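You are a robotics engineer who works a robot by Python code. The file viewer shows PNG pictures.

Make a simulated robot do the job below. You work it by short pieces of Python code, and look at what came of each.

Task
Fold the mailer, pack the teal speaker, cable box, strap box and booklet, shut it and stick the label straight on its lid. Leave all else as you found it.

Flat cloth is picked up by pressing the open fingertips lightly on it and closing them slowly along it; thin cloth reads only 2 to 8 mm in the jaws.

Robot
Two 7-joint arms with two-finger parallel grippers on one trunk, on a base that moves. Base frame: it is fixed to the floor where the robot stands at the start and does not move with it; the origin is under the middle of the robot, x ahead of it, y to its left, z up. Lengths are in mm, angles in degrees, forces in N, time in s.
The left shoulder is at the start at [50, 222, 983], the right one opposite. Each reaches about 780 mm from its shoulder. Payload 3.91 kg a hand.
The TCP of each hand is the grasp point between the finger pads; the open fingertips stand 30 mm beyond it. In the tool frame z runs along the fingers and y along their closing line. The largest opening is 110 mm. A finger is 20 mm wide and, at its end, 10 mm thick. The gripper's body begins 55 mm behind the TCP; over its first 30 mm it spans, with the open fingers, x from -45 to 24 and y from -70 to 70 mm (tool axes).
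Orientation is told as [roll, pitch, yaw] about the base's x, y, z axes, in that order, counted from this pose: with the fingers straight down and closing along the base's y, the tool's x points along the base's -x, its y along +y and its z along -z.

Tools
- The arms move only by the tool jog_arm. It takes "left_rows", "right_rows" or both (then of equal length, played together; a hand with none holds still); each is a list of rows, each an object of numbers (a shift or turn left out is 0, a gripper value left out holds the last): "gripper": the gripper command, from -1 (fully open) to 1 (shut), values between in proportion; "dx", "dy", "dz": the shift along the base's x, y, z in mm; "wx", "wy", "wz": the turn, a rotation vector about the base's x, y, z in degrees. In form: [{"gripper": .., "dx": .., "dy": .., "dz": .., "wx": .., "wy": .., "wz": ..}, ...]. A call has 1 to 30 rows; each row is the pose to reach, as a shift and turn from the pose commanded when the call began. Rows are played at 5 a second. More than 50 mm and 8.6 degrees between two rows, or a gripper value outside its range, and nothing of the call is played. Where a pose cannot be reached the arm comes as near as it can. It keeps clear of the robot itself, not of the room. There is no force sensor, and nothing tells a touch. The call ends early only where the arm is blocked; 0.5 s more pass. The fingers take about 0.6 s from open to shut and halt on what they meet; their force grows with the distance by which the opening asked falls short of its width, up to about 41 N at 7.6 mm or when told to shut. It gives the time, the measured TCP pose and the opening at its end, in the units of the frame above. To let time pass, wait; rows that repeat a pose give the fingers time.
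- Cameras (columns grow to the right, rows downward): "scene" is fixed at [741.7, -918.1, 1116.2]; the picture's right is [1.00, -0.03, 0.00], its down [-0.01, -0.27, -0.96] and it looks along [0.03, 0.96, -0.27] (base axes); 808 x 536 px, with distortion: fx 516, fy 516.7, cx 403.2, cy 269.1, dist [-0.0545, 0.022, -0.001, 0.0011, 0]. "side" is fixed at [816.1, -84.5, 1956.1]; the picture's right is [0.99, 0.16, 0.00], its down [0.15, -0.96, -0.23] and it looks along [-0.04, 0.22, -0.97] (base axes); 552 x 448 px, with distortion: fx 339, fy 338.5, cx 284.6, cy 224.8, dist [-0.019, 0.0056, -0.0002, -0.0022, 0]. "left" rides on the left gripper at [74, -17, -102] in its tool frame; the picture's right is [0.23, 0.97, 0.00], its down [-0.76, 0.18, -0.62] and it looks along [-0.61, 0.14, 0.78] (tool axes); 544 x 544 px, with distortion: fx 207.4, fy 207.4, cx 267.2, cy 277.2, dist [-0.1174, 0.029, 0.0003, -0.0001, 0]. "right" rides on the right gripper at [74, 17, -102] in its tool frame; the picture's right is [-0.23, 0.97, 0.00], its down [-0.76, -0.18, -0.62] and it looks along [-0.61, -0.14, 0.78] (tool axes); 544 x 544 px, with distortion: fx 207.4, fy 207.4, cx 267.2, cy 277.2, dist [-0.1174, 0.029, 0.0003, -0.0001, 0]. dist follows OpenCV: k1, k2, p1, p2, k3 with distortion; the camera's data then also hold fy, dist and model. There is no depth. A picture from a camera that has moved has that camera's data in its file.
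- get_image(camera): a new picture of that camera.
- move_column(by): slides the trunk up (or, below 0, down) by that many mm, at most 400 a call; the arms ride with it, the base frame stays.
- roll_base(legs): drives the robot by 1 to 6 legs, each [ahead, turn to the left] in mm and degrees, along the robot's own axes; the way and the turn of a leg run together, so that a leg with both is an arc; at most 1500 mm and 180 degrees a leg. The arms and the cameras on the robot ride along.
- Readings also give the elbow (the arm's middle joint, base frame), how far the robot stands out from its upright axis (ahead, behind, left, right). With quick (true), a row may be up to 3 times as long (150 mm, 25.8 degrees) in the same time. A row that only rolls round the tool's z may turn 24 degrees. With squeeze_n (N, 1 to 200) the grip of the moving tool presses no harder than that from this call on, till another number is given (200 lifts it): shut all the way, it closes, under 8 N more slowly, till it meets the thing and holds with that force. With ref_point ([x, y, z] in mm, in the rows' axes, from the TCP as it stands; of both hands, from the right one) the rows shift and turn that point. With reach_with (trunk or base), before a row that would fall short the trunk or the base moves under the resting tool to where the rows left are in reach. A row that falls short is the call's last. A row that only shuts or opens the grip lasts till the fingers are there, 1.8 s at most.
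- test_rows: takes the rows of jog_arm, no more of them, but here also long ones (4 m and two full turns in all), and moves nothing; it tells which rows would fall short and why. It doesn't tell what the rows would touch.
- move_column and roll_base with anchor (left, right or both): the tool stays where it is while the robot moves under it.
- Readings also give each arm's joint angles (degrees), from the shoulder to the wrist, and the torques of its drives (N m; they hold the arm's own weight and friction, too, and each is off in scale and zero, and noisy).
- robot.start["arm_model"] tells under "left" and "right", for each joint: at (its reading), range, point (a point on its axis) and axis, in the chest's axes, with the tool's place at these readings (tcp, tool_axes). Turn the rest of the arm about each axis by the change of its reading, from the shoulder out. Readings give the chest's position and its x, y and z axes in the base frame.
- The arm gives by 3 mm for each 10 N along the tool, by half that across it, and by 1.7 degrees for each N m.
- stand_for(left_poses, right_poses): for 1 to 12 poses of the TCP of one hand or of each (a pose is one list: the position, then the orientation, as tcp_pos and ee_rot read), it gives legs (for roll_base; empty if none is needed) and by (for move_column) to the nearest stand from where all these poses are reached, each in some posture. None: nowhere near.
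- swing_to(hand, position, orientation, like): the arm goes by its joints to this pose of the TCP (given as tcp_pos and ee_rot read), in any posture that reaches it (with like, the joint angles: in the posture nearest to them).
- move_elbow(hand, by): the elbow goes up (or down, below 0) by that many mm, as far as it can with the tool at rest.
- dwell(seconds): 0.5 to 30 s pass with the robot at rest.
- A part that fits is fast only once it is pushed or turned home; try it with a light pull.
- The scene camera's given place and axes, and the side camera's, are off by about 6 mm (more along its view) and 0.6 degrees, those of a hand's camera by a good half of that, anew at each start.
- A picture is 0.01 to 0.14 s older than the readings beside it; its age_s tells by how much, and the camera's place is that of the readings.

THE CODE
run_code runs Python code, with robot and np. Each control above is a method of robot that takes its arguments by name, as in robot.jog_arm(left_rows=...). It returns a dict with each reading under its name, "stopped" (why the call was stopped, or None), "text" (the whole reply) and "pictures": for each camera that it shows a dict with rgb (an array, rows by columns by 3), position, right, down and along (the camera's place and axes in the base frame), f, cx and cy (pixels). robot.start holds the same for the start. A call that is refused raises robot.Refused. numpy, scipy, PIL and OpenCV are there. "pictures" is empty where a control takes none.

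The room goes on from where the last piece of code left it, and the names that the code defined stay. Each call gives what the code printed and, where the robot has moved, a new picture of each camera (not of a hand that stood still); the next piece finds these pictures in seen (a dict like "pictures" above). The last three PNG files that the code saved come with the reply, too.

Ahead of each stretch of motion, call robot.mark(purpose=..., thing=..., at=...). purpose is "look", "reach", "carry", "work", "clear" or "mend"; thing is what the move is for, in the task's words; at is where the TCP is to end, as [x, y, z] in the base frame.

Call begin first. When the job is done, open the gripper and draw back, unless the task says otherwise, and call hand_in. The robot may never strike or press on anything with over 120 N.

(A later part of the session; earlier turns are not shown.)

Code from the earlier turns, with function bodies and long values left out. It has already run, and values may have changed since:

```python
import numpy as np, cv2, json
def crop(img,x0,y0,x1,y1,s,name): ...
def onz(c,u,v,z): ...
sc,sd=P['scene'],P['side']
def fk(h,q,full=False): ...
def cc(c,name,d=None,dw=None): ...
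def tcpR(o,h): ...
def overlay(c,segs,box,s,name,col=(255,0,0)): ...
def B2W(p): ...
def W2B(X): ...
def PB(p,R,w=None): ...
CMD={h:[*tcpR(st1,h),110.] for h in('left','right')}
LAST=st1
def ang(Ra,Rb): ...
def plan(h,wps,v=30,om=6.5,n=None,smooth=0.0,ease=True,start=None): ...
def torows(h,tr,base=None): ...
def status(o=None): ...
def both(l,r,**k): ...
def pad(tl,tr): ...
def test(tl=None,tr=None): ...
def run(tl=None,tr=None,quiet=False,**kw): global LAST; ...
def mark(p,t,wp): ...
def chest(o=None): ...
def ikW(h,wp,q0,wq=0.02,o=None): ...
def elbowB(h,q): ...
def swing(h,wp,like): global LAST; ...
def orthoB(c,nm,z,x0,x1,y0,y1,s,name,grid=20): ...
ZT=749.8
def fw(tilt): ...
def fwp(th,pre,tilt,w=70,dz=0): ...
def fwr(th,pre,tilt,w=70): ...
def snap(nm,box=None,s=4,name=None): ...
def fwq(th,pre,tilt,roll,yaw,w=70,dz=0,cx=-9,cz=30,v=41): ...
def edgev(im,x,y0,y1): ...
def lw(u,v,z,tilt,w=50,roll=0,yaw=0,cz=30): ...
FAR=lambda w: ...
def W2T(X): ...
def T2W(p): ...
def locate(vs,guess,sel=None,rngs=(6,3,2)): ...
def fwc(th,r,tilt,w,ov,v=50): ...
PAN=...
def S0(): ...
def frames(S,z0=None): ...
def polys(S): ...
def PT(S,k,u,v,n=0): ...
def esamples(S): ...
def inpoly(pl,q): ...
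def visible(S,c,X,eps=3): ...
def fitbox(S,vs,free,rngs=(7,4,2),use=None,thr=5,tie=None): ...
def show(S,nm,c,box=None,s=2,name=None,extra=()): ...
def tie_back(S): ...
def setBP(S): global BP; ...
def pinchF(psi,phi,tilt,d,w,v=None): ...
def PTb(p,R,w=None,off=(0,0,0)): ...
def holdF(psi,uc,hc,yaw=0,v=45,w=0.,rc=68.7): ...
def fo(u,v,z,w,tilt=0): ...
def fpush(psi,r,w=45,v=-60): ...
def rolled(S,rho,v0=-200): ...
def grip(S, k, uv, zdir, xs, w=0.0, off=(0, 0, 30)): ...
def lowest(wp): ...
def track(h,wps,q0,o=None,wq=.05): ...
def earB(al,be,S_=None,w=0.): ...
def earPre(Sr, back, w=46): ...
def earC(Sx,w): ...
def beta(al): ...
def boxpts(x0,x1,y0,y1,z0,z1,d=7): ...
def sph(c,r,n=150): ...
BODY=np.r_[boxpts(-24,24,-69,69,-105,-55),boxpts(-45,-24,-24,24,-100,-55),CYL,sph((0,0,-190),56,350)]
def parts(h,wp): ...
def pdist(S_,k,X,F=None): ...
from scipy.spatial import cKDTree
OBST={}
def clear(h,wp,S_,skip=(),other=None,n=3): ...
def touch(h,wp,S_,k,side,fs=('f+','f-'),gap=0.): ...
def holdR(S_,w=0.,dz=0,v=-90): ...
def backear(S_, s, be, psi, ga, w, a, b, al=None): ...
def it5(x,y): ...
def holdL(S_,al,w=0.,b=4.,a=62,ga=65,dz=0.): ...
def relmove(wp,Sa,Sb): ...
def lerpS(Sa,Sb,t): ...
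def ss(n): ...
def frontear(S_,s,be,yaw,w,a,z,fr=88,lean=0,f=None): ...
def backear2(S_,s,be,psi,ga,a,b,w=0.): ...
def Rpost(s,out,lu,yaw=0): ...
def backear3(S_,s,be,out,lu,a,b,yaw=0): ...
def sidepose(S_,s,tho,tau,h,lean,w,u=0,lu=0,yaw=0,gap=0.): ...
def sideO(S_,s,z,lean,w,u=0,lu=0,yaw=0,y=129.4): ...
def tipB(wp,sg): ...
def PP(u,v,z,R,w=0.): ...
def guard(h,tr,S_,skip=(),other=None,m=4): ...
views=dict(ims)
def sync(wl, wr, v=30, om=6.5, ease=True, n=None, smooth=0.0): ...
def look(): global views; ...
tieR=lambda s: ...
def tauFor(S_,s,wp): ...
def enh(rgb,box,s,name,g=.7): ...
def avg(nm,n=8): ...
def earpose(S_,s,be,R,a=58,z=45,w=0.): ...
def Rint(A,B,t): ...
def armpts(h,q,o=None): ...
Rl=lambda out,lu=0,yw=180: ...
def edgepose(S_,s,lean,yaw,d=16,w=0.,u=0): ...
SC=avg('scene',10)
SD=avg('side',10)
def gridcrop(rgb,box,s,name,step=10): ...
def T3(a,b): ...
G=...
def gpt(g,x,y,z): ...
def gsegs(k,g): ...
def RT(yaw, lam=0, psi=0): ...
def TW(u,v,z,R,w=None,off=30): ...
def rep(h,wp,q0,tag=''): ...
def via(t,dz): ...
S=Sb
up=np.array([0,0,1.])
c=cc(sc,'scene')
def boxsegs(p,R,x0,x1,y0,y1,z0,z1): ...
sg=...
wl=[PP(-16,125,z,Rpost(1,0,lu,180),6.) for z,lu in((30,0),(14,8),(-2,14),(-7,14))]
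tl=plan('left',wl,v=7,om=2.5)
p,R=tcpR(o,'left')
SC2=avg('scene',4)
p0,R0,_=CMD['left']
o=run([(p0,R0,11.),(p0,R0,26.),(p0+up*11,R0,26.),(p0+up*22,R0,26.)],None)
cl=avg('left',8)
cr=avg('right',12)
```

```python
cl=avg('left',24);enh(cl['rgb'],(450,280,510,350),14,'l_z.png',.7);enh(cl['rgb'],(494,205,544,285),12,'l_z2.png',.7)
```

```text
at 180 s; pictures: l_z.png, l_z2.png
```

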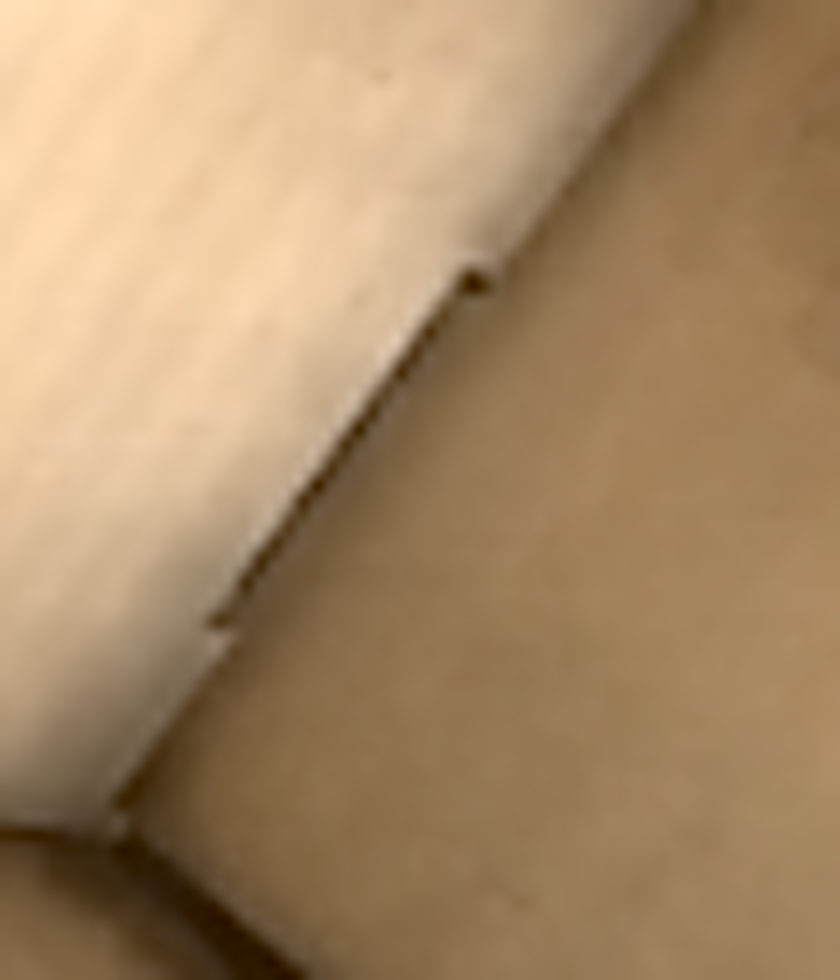

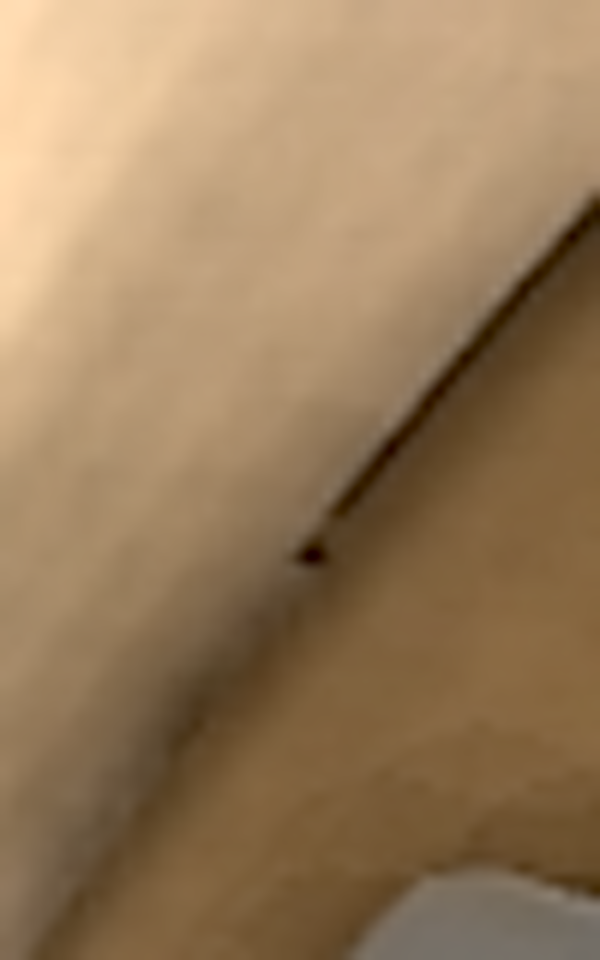

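```python
look();S=fitbox(S,list(views.items()),['u','v','yaw','front','back','lid'],(6,3,2));setBP(S)
print(W2B(tcpR(LAST,'right')[0]).round(1))
Rr=Rpost(-1,0,18,0)
wr=[PP(0,-124,24,Rpost(-1,0,10,0),26.),PP(0,-124,14,Rr,26.),PP(0,-124,-2,Rr,26.)]
print([clear('right',wp,S,('oR','bR','iR','efR','ebR'),CMD['left'],3) for wp in wr[:2]+[PP(0,-124,11,Rr,26.)]])
ta=plan('right',wr,v=9,om=4);tb=plan('right',[PP(0,-124,20,Rr,26.)],v=11,start=ta[-1],ease=False)
RLx=CMD['left'][1];pl=CMD['left'][0]
tl=plan('left',[(pl-RLx[:,2]*45,RLx,50.),(pl-RLx[:,2]*85,RLx,80.)],n=len(ta)+len(tb))
test(tl,ta+tb)
mark('work','right side wall of the mailer',ta[-1]);o=run(tl[:len(ta)],ta)
p,R=tcpR(o,'right');print('rail edge',W2B(p+R@[24,0,-55]).round(1))
mark('clear','right side wall of the mailer',tb[-1]);run(tl[len(ta):],tb)
cl=avg('left',16);enh(cl['rgb'],(380,130,544,330),6,'l_z.png',.7)
```

```text
n [161, 218, 56, 57] med 0.53 {'u': -22.3, 'v': -52.9, 'yaw': 0.8, 'front': 86.6, 'back': 85.8, 'lid': -2.4}
[  -0.9 -121.1   63.5]
['f+/floor:20 f-/floor:22 f+/table:22', 'f+/floor:9 f+/table:11 f-/table:11', 'f+/floor:6 f+/table:8 f-/table:8']
TEST every row is in reach
L B [-36.9 128.2 117.7] err [ 0.7 -0.2  0.3] [-0.2 -0.2 -0.1] w 72.5 q [  53   29  -74  116 -134   97   75] T [11.21, 0.45, 5.61, 3.0, -0.11, -0.09, -0.07]
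R B [  -9.2 -122.1   38.4] err [ 0.1  1.9 11.9] [0.7 1.  0.2] w 25.5 q [  58   48  -92  111 -136   69 -106] T [1.32, 1.55, -0.33, 0.01, -0.03, -0.68, -0.01]
["left joints allow a turn about the tool's z of: [270.0, -120.0]", "right joints allow a turn about the tool's z of: [310.0, -100.0]"]
rail edge [ -48.2 -122.8   84. ]
L B [-39.2 129.4 126.3] err [ 0.7  1.  -0.3] [0.  0.2 0.1] w 79.5 q [  54   29  -73  117 -133   99   76] T [11.04, -0.36, 5.4, 2.38, -0.08, -0.15, -0.15]
R B [  -9.3 -123.6   47.8] err [-0.   0.4 -0.7] [ 0.   0.2 -0.1] w 25.5 q [  59   48  -92  113 -137   71 -105] T [6.81, 2.33, 3.87, 3.13, -0.2, -0.05, -0.05]
["left joints allow a turn about the tool's z of: [270.0, -120.0]", "right joints allow a turn about the tool's z of: [320.0, -100.0]"]
at 185 s; pictures: scene, right, left, side, l_z.png
```

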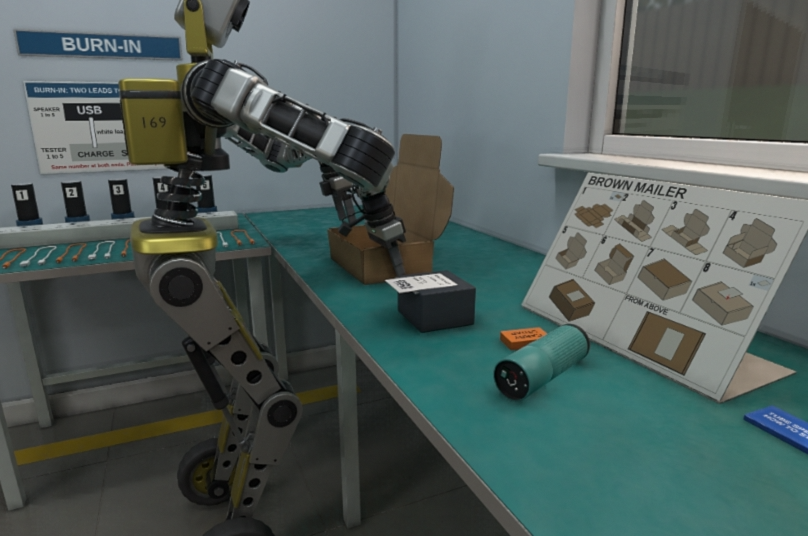

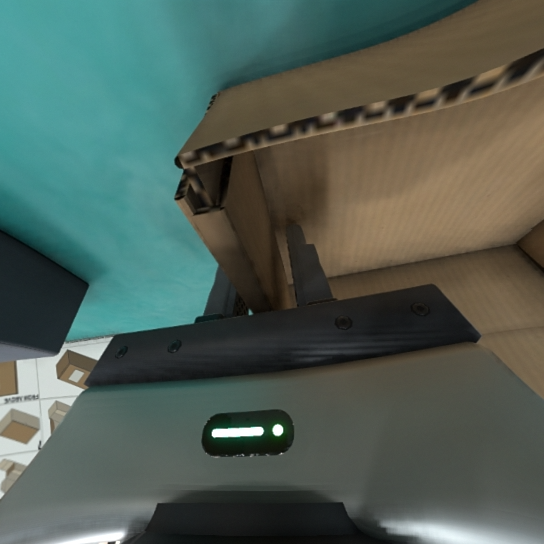

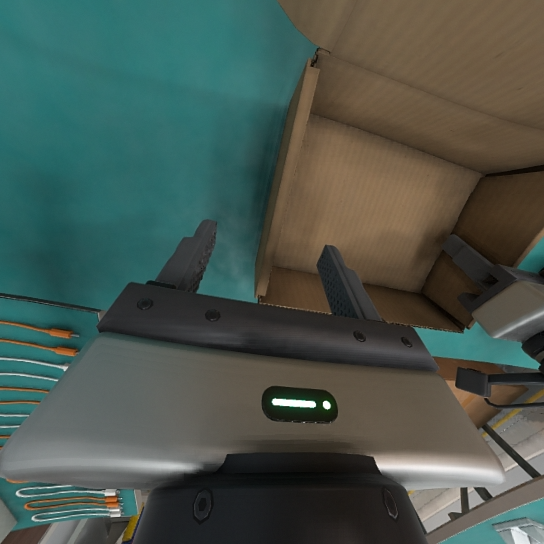

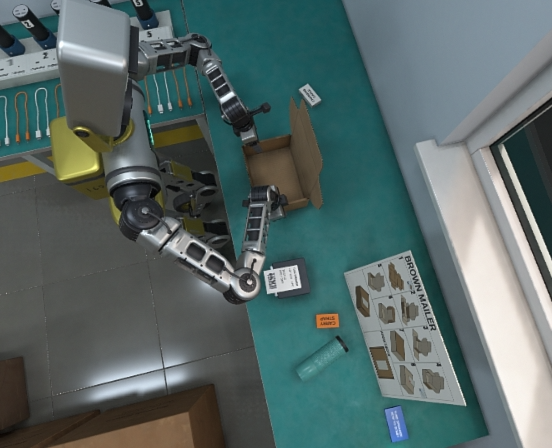

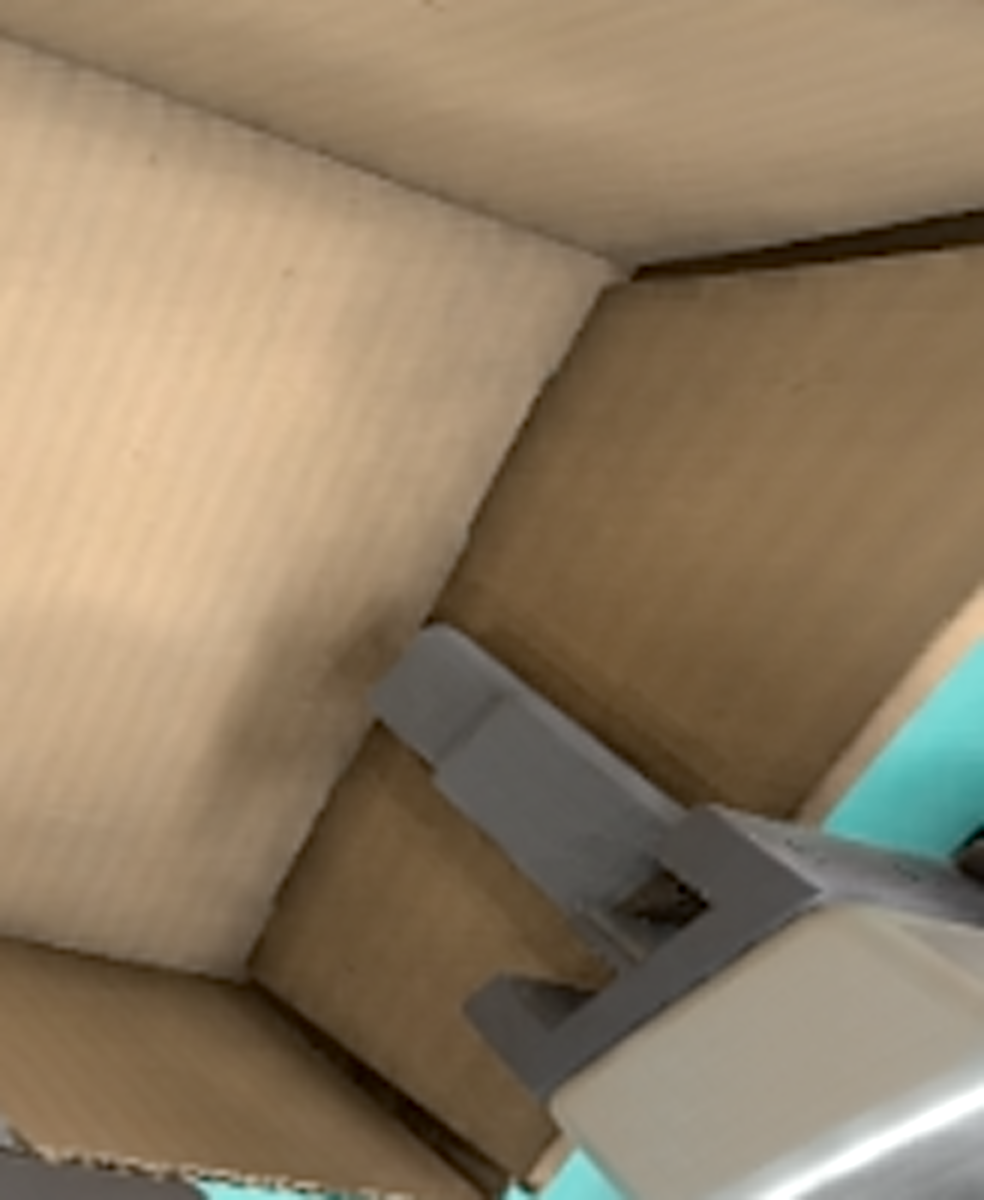

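```python
cs,cd=cc(SC,'scene'),cc(SD,'side')
ct=T3((586,172.5),(410.8,250.8))[0];ct2=W2T(onz(cd,466,406,ZT+ct[2]));print(ct,ct2)
A,B_=np.array([134,-448,0.]),np.array([148,-869,0.])
OBST['card']=cKDTree(np.array([T2W((A*(1-a)+B_*a)*(1-b)+(ct*(1-a)+ct2*a)*b) for a in np.linspace(0,1,80) for b in np.linspace(0,1,60)]))
def gcloud(k):
    g=G[k];a,b,h=g['L']/2,g['W']/2,g['H']
    if k=='spk': return np.array([gpt(g,x,b*np.cos(t),b+b*np.sin(t)) for x in np.linspace(-a,a,60) for t in np.linspace(0,6.28,60)])
    return np.array([gpt(g,x,y,z) for x in np.linspace(-a,a,31) for y in np.linspace(-b,b,17) for z in np.linspace(0,h,6)])
for k in G: OBST[k]=cKDTree(gcloud(k))
def armclear(h,q,S_,o=None):
    cp,cR=chest(o);_,_,P,_=fk(h,q,True);X=np.r_[np.linspace(P[1],P[3],12),np.linspace(P[3],P[5],12)]@cR.T+cp;F=frames(S_,1.2)
    d=[(pdist(S_,k,X,F).min()-48,k) for k in('lid','tuck','dL','dR','front','oL','oR')]+[(t.query(X)[0].min()-48,k) for k,t in OBST.items()]
    d.sort();return f'arm/{d[0][1]}:{d[0][0]:.0f}'
def report(h,tr,S_,other=None,skip=(),step=2):
    Q=track(h,tr,LAST[h+'_joint angles'])
    for i in sorted(set(list(range(0,len(tr),step))+[len(tr)-1])):
        wp=tr[i];ot=None if other is None else other[min(i,len(other)-1)];Sx=S_[i] if isinstance(S_,list) else S_
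        print(i,W2T(wp[0]+wp[1][:,2]*30).round(),round(wp[2]),clear(h,wp,Sx,skip,ot,2),armclear(h,Q[i][0],Sx),Q[i][0],Q[i][1])
def back(wp,d,w=None): return (wp[0]-wp[1][:,2]*d,wp[1],wp[2] if w is None else w)
g=G['spk'];RS=RT(g['yaw']+180,-12,-15);gS=TW(g['u'],g['v'],29,RS,76.,off=19)
g=G['cable'];RC=RT(g['yaw']+90,-17);gC=TW(g['u'],g['v'],11.5,RC,110.,off=24.5)
print(clear('right',gS,S,n=4),clear('left',gC,S,n=4))
wr=[TW(-38,-176,62,RT(0,16),34.),TW(-48,-186,108,RT(12,12),50.),TW(-50,-290,150,RT(70,0,0),76.),TW(-50,-450,160,RT(135,-6,-8),76.),TW(-45,-610,135,RT(185,-11,-14),76.),back(gS,65)]
wl=[TW(-35,120,112,RT(182,-14),100.),TW(10,225,112,RT(190,-16),110.),TW(110,255,100,RT(200,-17),110.),back(gC,55)]
tr=plan('right',wr,v=38,om=8,smooth=.7);tl=plan('left',wl,n=min(len(tr),18),smooth=.7)
report('right',tr,S,tl);report('left',tl,S,tr);test(tl,tr);
```

```text
[ 282.3 -444.8  262.6] [ 299.14264472 -865.48501786  262.6       ]
f-/table:4 f-/spk:9 f+/spk:10 f+/table:26 f+/table:3 f-/table:3 f+/cable:10 f-/cable:10
0 [ -24. -177.   28.] 28 f-/oR:9 f-/bR:9 arm/oR:106 [  60.   49.  -91.  115. -136.   72. -105.] 0.0
2 [ -42. -181.   83.] 42 f+/iR:12 f+/bR:12 arm/tuck:142 [  66.   53.  -88.  122. -125.   77. -112.] 0.0
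4 [ -48. -201.  114.] 54 f+/iR:26 f+/bR:26 arm/tuck:141 [  71.   59.  -86.  123. -113.   78. -133.] 0.0
6 [ -49. -228.  125.] 61 f+/oR:41 f+/bR:41 arm/tuck:143 [  73.   63.  -86.  122. -107.   79. -155.] 0.0
8 [ -50. -256.  136.] 68 f+/oR:64 f+/bR:64 arm/tuck:145 [ 116.   58. -134.  120.  -92.   61. -171.] 5.2
10 [ -50. -284.  147.] 74 body/dR:82 f-/disp:91 arm/tuck:159 [ 125.   53. -146.  125.  -98.   59. -171.] 46.4
12 [ -50. -320.  152.] 76 f-/disp:83 f+/disp:89 arm/tuck:172 [ 123.   53. -146.  129. -109.   65. -171.] 89.4
14 [ -51. -358.  154.] 76 f-/disp:79 f+/disp:82 arm/tuck:185 [ 119.   51. -146.  132. -119.   72. -171.] 134.0
16 [ -51. -396.  157.] 76 f-/disp:78 f+/disp:85 arm/oR:183 [ 115.   49. -146.  135. -127.   80. -171.] 180.1
18 [ -50. -435.  159.] 76 f-/disp:78 f+/disp:88 arm/front:171 [ 110.   45. -146.  138. -130.   89. -171.] 227.4
20 [ -49. -480.  155.] 76 f-/disp:73 f+/disp:87 arm/front:164 [ 105.   42. -146.  140. -132.  100. -171.] 275.6
22 [ -48. -530.  147.] 76 f-/disp:63 f+/disp:106 arm/front:166 [  98.   38. -146.  143. -131.  112. -171.] 325.9
24 [ -46. -580.  139.] 76 f-/disp:69 f+/spk:119 arm/front:166 [  96.   35. -146.  143. -128.  114. -171.] 379.3
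26 [ -42. -635.  119.] 76 f+/spk:77 f-/strap:101 arm/spk:163 [  66.   55. -146.    3. -163.  -83. -171.] 321.2
28 [ -35. -688.   85.] 76 f+/spk:38 f-/spk:46 arm/spk:129 [  60.   54. -146.    3. -163.  -66. -171.] 347.7
29 [ -34. -695.   80.] 76 f+/spk:36 f-/spk:37 arm/spk:124 [  59.   54. -146.    3. -163.  -63. -171.] 351.7
0 [-54.  80.  99.] 82 f+/bL:31 f+/iL:31 arm/tuck:151 [  54.   30.  -72.  117. -133.   98.   75.] 0.0
2 [-38. 113. 108.] 97 f+/iL:21 f+/bL:21 arm/tuck:143 [  55.   35.  -70.  117. -130.   97.   72.] 0.0
4 [-21. 153. 112.] 103 f+/oL:29 f+/bL:29 arm/dL:142 [  55.   41.  -67.  116. -128.   94.   69.] 0.0
6 [ -3. 194. 112.] 107 f+/dL:58 f+/oL:58 arm/dL:136 [  54.   46.  -65.  114. -127.   91.   66.] 0.0
8 [ 23. 225. 110.] 110 f+/dL:43 body/dL:48 arm/dL:126 [  55.   48.  -64.  108. -127.   88.   63.] 0.0
10 [ 62. 241. 106.] 110 f+/dL:25 body/dL:32 arm/dL:102 [  57.   44.  -64.   98. -127.   87.   60.] 0.0
12 [103. 252.  99.] 110 body/dL:28 f+/dL:32 arm/dL:82 [  59.   39.  -64.   86. -128.   84.   58.] 0.0
14 [142. 254.  81.] 110 body/dL:37 f+/dL:66 arm/dL:66 [  61.   32.  -64.   71. -129.   80.   54.] 0.0
16 [175. 253.  62.] 110 f+/cable:42 f-/cable:43 arm/dL:58 [  63.   25.  -65.   56. -130.   75.   48.] 0.0
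17 [180. 253.  59.] 110 f+/cable:40 f-/cable:40 arm/dL:60 [  63.   24.  -65.   53. -130.   74.   47.] 0.0
TEST right hand would fall short: row 9, 10, 11, 12, 13, 14, 15, 16, 17, 18, 19, 20, 21, 22, 23, 24, 25, 26 (row 9: joint 7 at its end (1 is at the shoulder); short by 4.0 mm and 2.0 degrees; another posture of the arm reaches the last pose; with reach_with the robot looks for a place from which the rows are in reach)
at 185 s; pictures: scene, side
```

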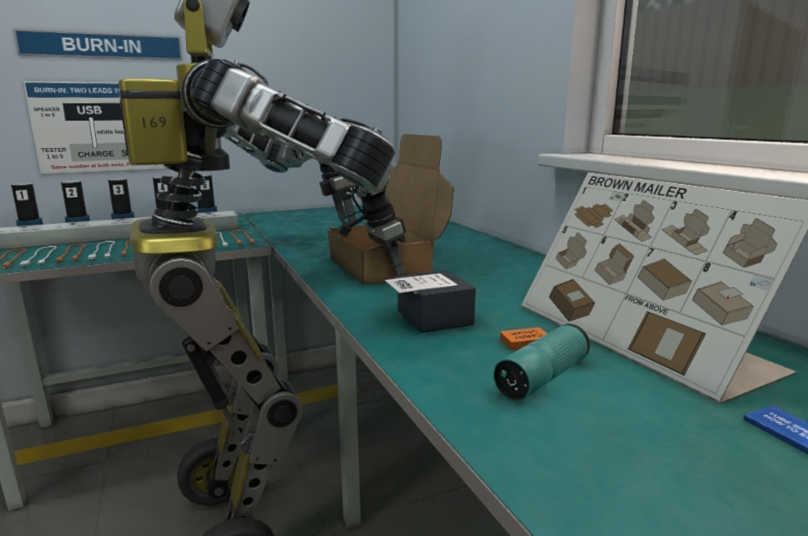

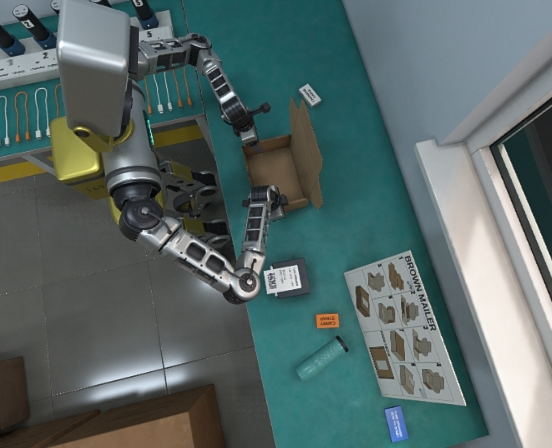

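```python
wr=[TW(-38,-176,62,RT(0,16),34.),TW(-48,-190,108,RT(-10,12),50.),TW(-50,-300,145,RT(-55,3,0),76.),TW(-50,-455,150,RT(-105,-5,-7),76.),TW(-45,-610,130,RT(-148,-11,-14),76.),back(gS,65)]
wl=[TW(-38,130,112,RT(182,-14),100.),TW(5,242,112,RT(190,-16),110.),TW(110,268,100,RT(200,-17),110.),back(gC,55)]
tr=plan('right',wr,v=38,om=7.5,smooth=.7);tl=plan('left',wl,n=min(len(tr),20),smooth=.7)
report('right',tr,S,tl,step=3);o=test(tl,tr);guard('left',tl,S,m=15);guard('right',tr[2:],S,m=8)
assert 'every row' in o['text']
mark('reach','teal speaker and cable box',tr[-1]);run(tl,tr)
look()
for h,k in(('right','spk'),('left','cable')): overlay(cc(views[h],h),gsegs(k,G[k])+(gsegs('strap',G['strap']) if k=='spk' else []),(60,0,480,380),3,h+'_o.png')
```

```text
0 [ -24. -177.   28.] 28 f-/oR:9 f-/bR:9 arm/oR:106 [  60.   49.  -91.  115. -136.   72. -105.] 0.0
3 [ -47. -196.  105.] 51 f+/iR:19 f+/bR:19 arm/tuck:140 [  67.   54.  -84.  123. -120.   85.  -96.] 0.0
6 [ -49. -247.  127.] 63 f+/oR:48 f+/bR:48 arm/tuck:142 [  68.   62.  -80.  122. -111.   87.  -85.] 0.0
9 [ -50. -300.  143.] 76 f-/disp:76 body/dR:78 arm/tuck:157 [  69.   69.  -77.  117. -102.   89.  -76.] 0.0
12 [ -50. -364.  147.] 76 f-/disp:70 f+/disp:76 arm/dR:196 [ 67.  80. -75. 114. -98.  82. -68.] 0.0
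15 [ -50. -430.  149.] 76 f-/disp:69 f+/disp:79 arm/disp:245 [ 66.  88. -75. 108. -94.  74. -61.] 0.0
18 [ -48. -501.  144.] 76 f-/disp:61 f+/disp:80 arm/disp:237 [ 65.  93. -77. 100. -91.  67. -53.] 0.0
21 [ -46. -577.  134.] 76 f-/disp:67 f+/spk:113 arm/disp:233 [ 63.  95. -79.  90. -91.  59. -42.] 0.0
24 [ -38. -663.   99.] 76 f+/spk:50 f-/spk:73 arm/spk:222 [ 61.  88. -82.  69. -86.  51. -41.] 0.0
26 [ -34. -695.   80.] 76 f+/spk:36 f-/spk:37 arm/spk:192 [ 59.  83. -83.  57. -82.  49. -45.] 0.0
TEST every row is in reach
L B [196.9 300.9  87.1] err [-1.2  0.5 -0.4] [-0.   0.1 -0.1] w 109.7 q [  63   24  -64   54 -130   74   47] T [16.61, 0.97, 4.86, 2.51, 0.02, -0.17, -0.11]
R B [ -28.2 -637.8  107.2] err [ 0.4 -0.9 -1.2] [-0.1 -0.3  0.1] w 75.6 q [ 53  83 -75  57 -83  50 -45] T [4.72, 13.7, 3.61, -0.02, -0.08, -0.3, -0.01]
["left joints allow a turn about the tool's z of: [220.0, -140.0]", "right joints allow a turn about the tool's z of: [210.0, -120.0]"]
at 191 s; pictures: scene, right, left, side, right_o.png, left_o.png
```

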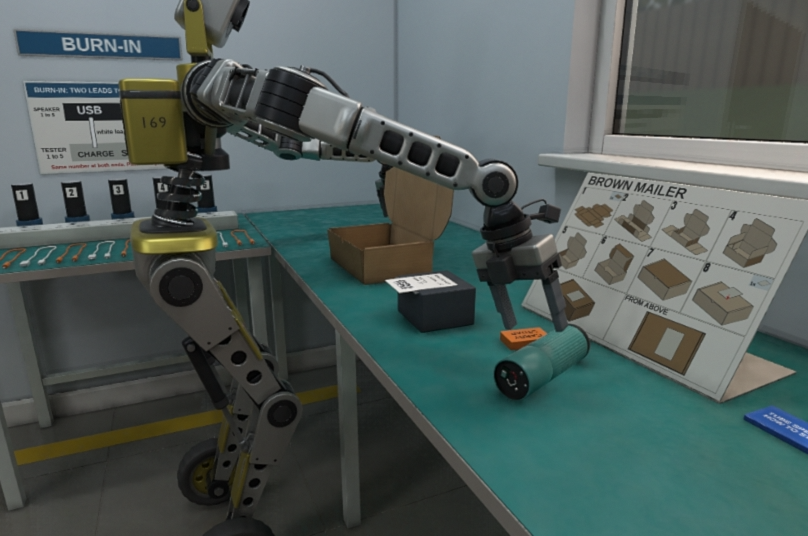

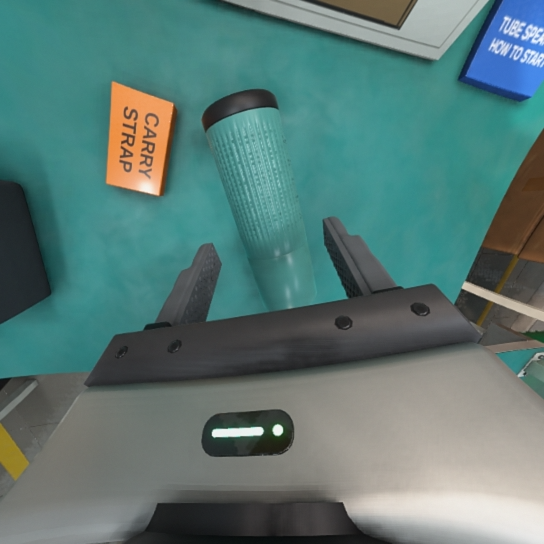

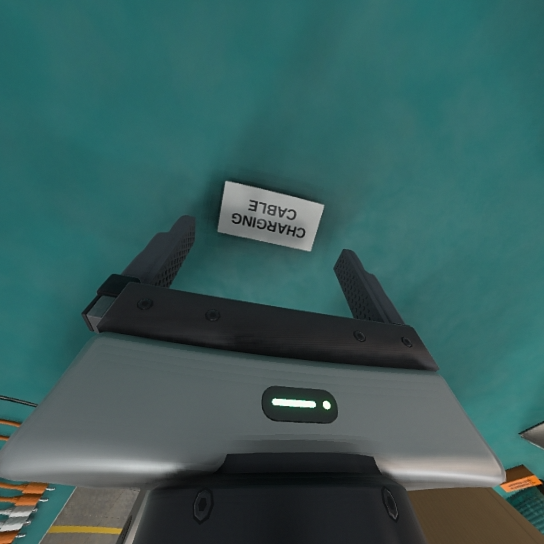

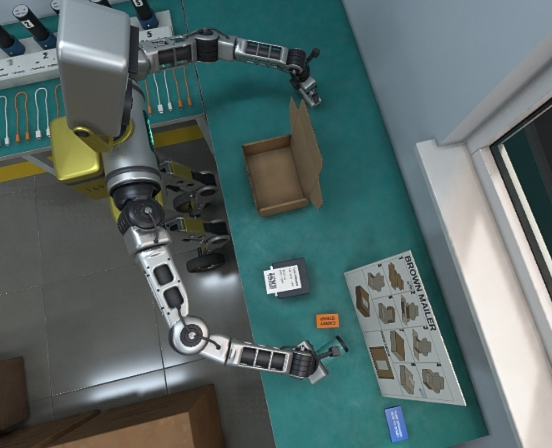

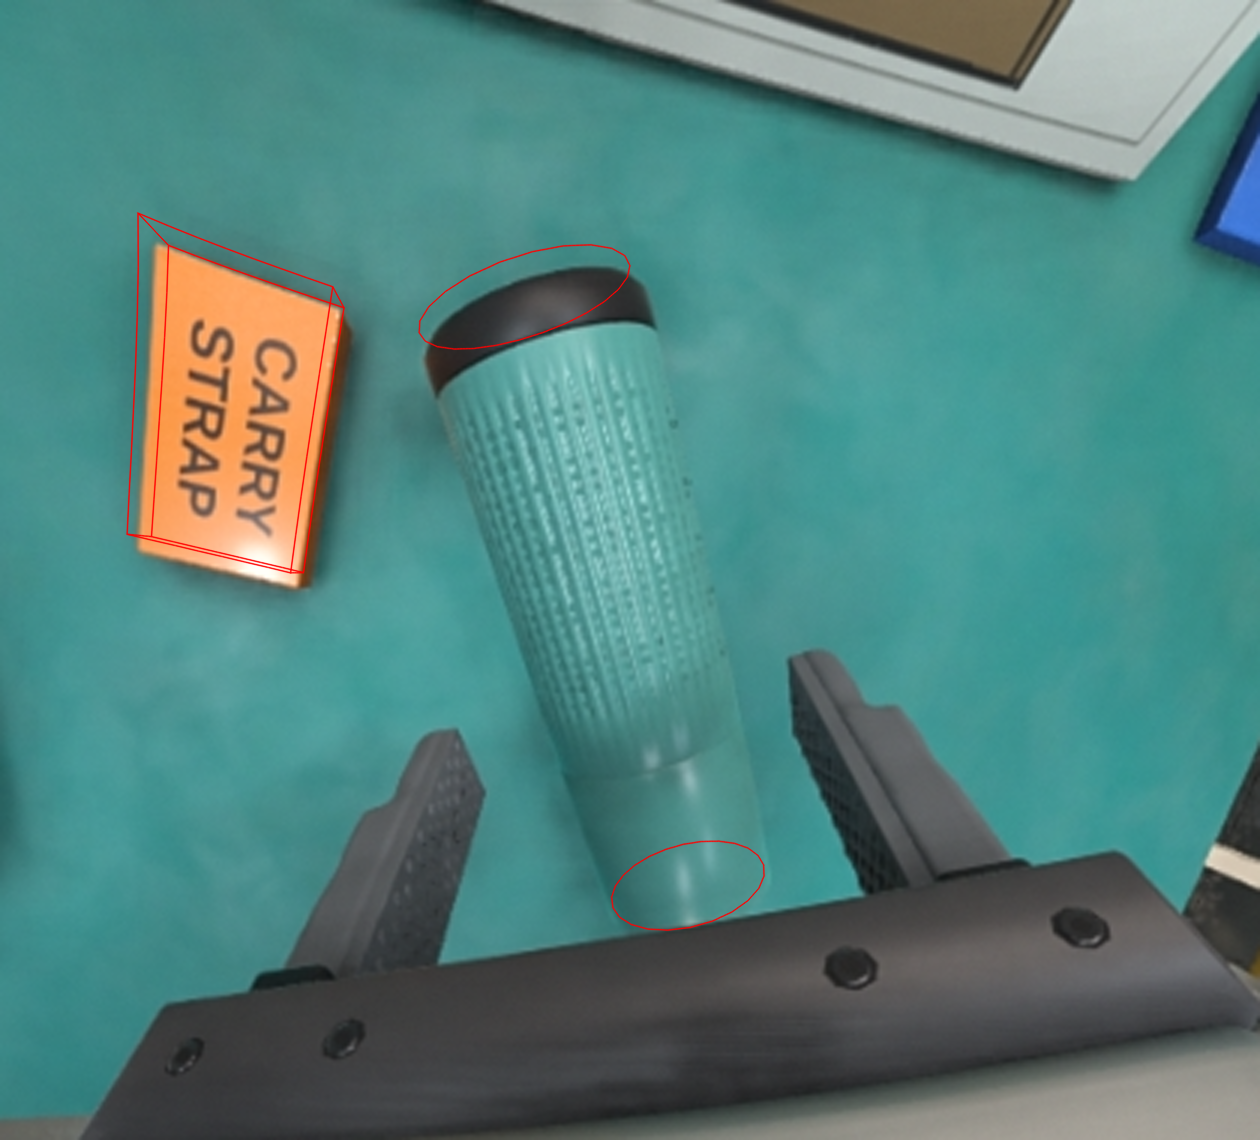

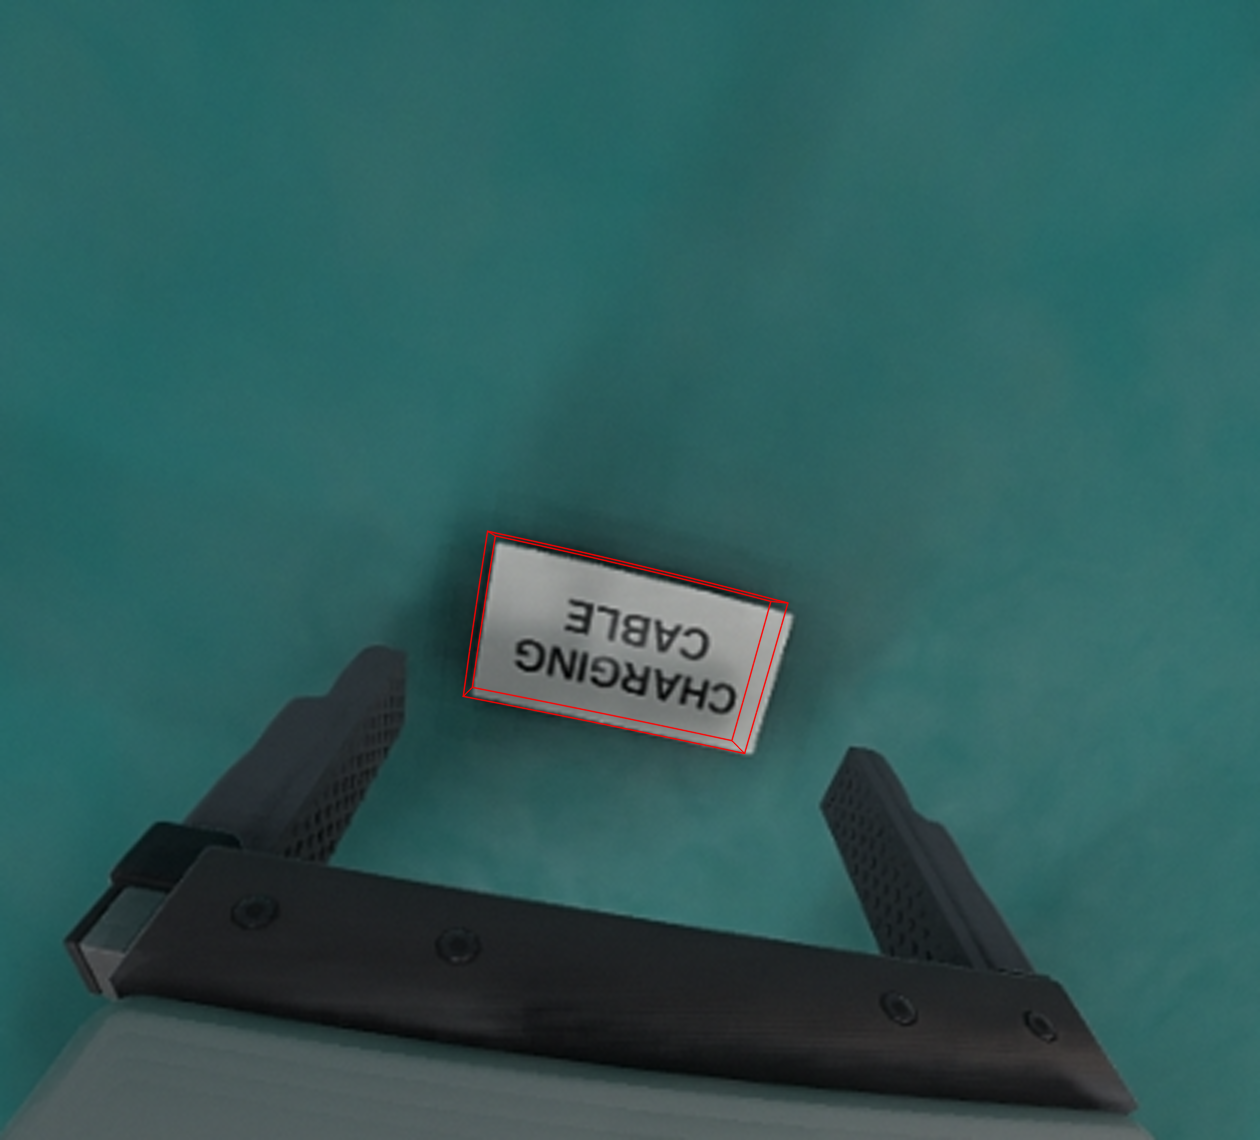

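```python
CALV={'r1':(views['right'],dict(LAST)),'l1':(views['left'],dict(LAST))}
g=G['cable'];g['u']+=.5;g['v']-=1.8;gC=TW(g['u'],g['v'],11.5,RC,110.,off=24.5)
tr=plan('right',[gS],v=20);tl=plan('left',[gC],n=len(tr));o=test(tl,tr);assert 'every row' in o['text']
mark('reach','teal speaker and cable box',gS);run(tl,tr)
o=run([(*gC[:2],84.)],[(*gS[:2],45.)])
look()
```

```text
TEST every row is in reach
L B [213.1 305.1  34.8] err [-0.5  0.7 -0.1] [-0.   0.1 -0.1] w 109.7 q [  63   15  -65   32 -130   64   39] T [17.27, 0.17, 3.27, 2.17, 0.03, -0.31, -0.15]
R B [ -12.1 -647.4   47.1] err [-1.6  0.7  0.1] [-0.1 -0.3  0.1] w 75.6 q [ 49  70 -74  36 -77  46 -57] T [5.66, 14.65, 2.4, -0.1, -0.01, -0.38, -0.02]
["left joints allow a turn about the tool's z of: [210.0, -140.0]", "right joints allow a turn about the tool's z of: [230.0, -110.0]"]
L B [212.7 302.7  34.6] err [-1.  -1.8 -0.3] [ 0.1  0.3 -0.2] w 87.8 q [  63   15  -65   33 -130   64   39] T [16.73, 1.15, 3.26, 2.56, 0.0, -0.13, -0.08]
R B [ -12.2 -647.6   45.2] err [-1.7  0.6 -1.8] [-0.3 -0.1  0.1] w 59.4 q [ 49  70 -74  36 -77  46 -57] T [5.14, 12.91, 2.53, 0.58, 0.22, -0.19, -0.03]
["left joints allow a turn about the tool's z of: [210.0, -140.0]", "right joints allow a turn about the tool's z of: [230.0, -110.0]"]
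at 193 s; pictures: scene, right, left, side
```

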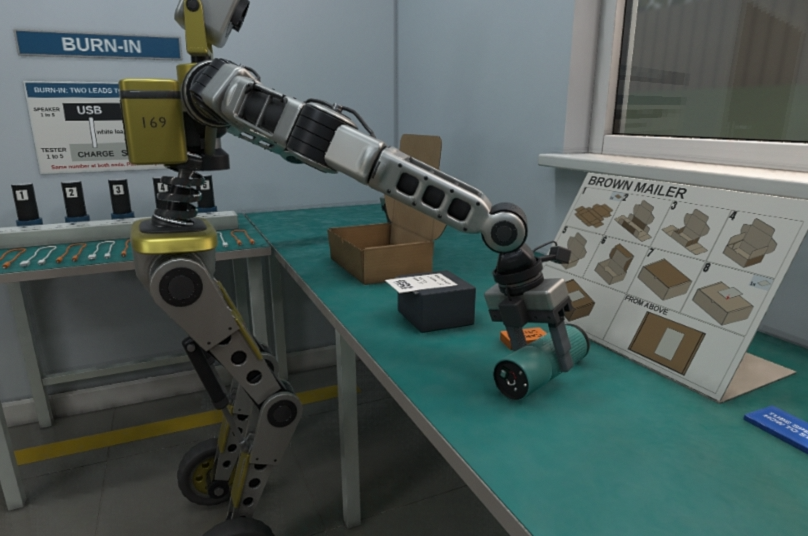

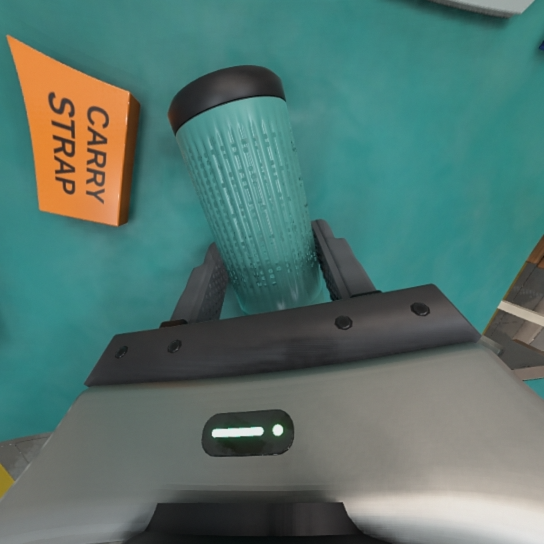

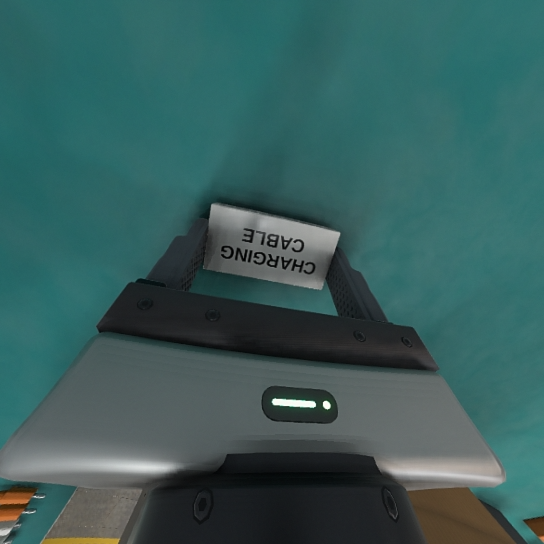

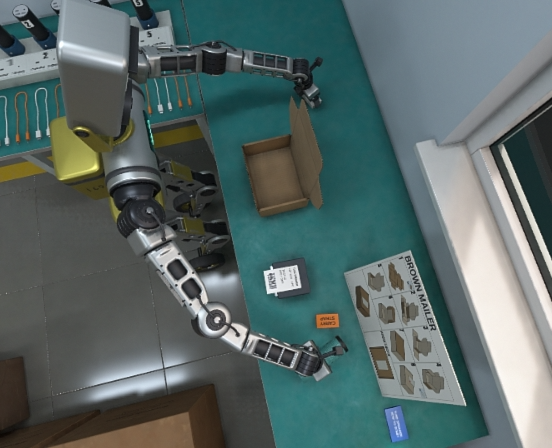

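```python
CALV['r2']=(views['right'],dict(LAST));CALV['l2']=(views['left'],dict(LAST))
G['spk'].update(W=60,H=60);G['cable'].update(L=88)
HELD={}
def attach(h,k):
    p,R=tcpR(LAST,h);HELD[h]=(k,(gcloud(k)[::3]-p)@R);OBST.pop(k,None)
def heldclear(h,wp,S_,n=2):
    X=HELD[h][1]@wp[1].T+wp[0];F=frames(S_,1.2)
    d=[(X[:,2].min()-ZT,'table')]+[(pdist(S_,k,X,F).min(),k) for k in PAN]+[(t.query(X)[0].min(),k) for k,t in OBST.items()];d.sort();return ' '.join(f'{b}:{a:.0f}' for a,b in d[:n])
attach('right','spk');attach('left','cable')
S=fitbox(S,[('side',views['side']),('scene',views['scene'])],['u','v','yaw','front','back','lid'],(4,2));setBP(S)
def BW(u,v,z,yaw,lam=0,psi=0,w=None,off=30):
    R=RT(S['yaw']+yaw,lam,psi);return (B2W([u,v,z])-R[:,2]*off,R,w)
up=np.array([0,0,1.]);g=G['spk']
pS=BW(35,0,34,270,-12,-15,45.,19)
wr=[(gS[0]+up*30,RS,45.),TW(-25,-660,120,RT(204,-12,-15),45.,19),TW(-30,-470,160,RT(232,-12,-15),45.,19),TW(-10,-240,160,RT(264,-12,-15),45.,19),BW(33,-8,150,270,-12,-15,45.,19),(pS[0]+up*80,pS[1],45.)]
wl=[back(gC,30,84.),TW(130,268,95,RT(200,-16),84.),TW(20,262,112,RT(188,-12),84.),TW(-55,215,115,RT(181,-8),84.)]
tr=plan('right',wr,v=34,om=6,smooth=.8);tl=plan('left',wl,n=min(len(tr),20),smooth=.7)
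report('right',tr,S,tl,step=4);print([heldclear('right',w,S,1) for w in tr]);print([heldclear('left',w,S,1) for w in tl]);o=test(tl,tr);guard('left',tl[1:],S,m=5);guard('right',tr[1:],S,m=6,other=tl[-1])
assert 'every row' in o['text']
mark('carry','teal speaker',tr[-1]);run(tl,tr)
look();S2=fitbox(S,list(views.items()),['u','v','yaw','front','back','lid'],(6,3,2));show(S2,'right',views['right'],(0,0,544,400),2,'r_m.png')
```

```text
n [282, 182] med 0.49 {'u': -21.3, 'v': -53.4, 'yaw': 0.8, 'front': 85.0, 'back': 85.2, 'lid': -1.3}
0 [ -16. -705.   27.] 45 f-/table:16 f+/table:30 arm/disp:187 [ 50.  71. -74.  38. -78.  47. -55.] 0.0
4 [ -22. -632.  115.] 45 f-/strap:97 f-/table:104 arm/disp:229 [ 56.  89. -73.  76. -91.  54. -36.] 0.0
8 [ -25. -497.  143.] 45 f-/disp:59 f+/disp:79 arm/disp:231 [ 57.  94. -71. 103. -97.  57. -33.] 0.0
12 [ -17. -360.  150.] 45 f-/disp:66 f+/disp:79 arm/dR:213 [  59.   85.  -70.  117. -104.   64.  -29.] 0.0
16 [  -5. -223.  149.] 45 f+/dR:54 body/dR:54 arm/tuck:147 [  63.   65.  -71.  120. -110.   73.  -27.] 0.0
20 [ 11. -90. 140.] 45 body/lid:33 body/tuck:35 arm/tuck:97 [  66.   40.  -75.  112. -118.   80.  -17.] 0.0
23 [ 16. -51. 104.] 45 body/lid:22 f+/lid:26 arm/tuck:85 [  64.   32.  -79.  105. -123.   77.  -16.] 0.0
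['table:10', 'table:33', 'strap:52', 'strap:70', 'strap:84', 'disp:65', 'disp:49', 'disp:46', 'disp:53', 'disp:57', 'disp:59', 'disp:59', 'disp:59', 'dR:42', 'dR:44', 'bR:47', 'bR:46', 'bR:45', 'bR:43', 'lid:40', 'bR:37', 'iR:32', 'lid:31', 'lid:29']
['table:4', 'table:16', 'table:31', 'table:44', 'table:57', 'table:68', 'table:79', 'table:87', 'table:91', 'dL:92', 'dL:92', 'dL:94', 'dL:94', 'dL:93', 'dL:93', 'dL:94', 'dL:98', 'table:105', 'bL:102', 'bL:99']
TEST every row is in reach
L B [-34.9 267.8 143. ] err [-1.  -1.1 -1.7] [ 0.2 -0.1  0.1] w 87.8 q [  52   54  -63  120 -118   93   59] T [10.69, 3.1, 6.02, 1.95, 0.1, -0.05, -0.11]
R B [ 28.9  -3.  130.4] err [-1.2  0.8 -1.6] [ 0.4 -0.3 -0.1] w 59.3 q [  64   32  -78  106 -123   77  -16] T [9.12, 1.03, 5.06, 3.65, -0.38, -0.42, -0.02]
["left joints allow a turn about the tool's z of: [240.0, -130.0]", "right joints allow a turn about the tool's z of: [220.0, -170.0]"]
n [180, 223, 101, 80] med 0.52 {'u': -20.7, 'v': -54.3, 'yaw': 0.8, 'front': 84.5, 'back': 86.8, 'lid': -3.3}
at 198 s; pictures: scene, right, left, side, r_m.png
```

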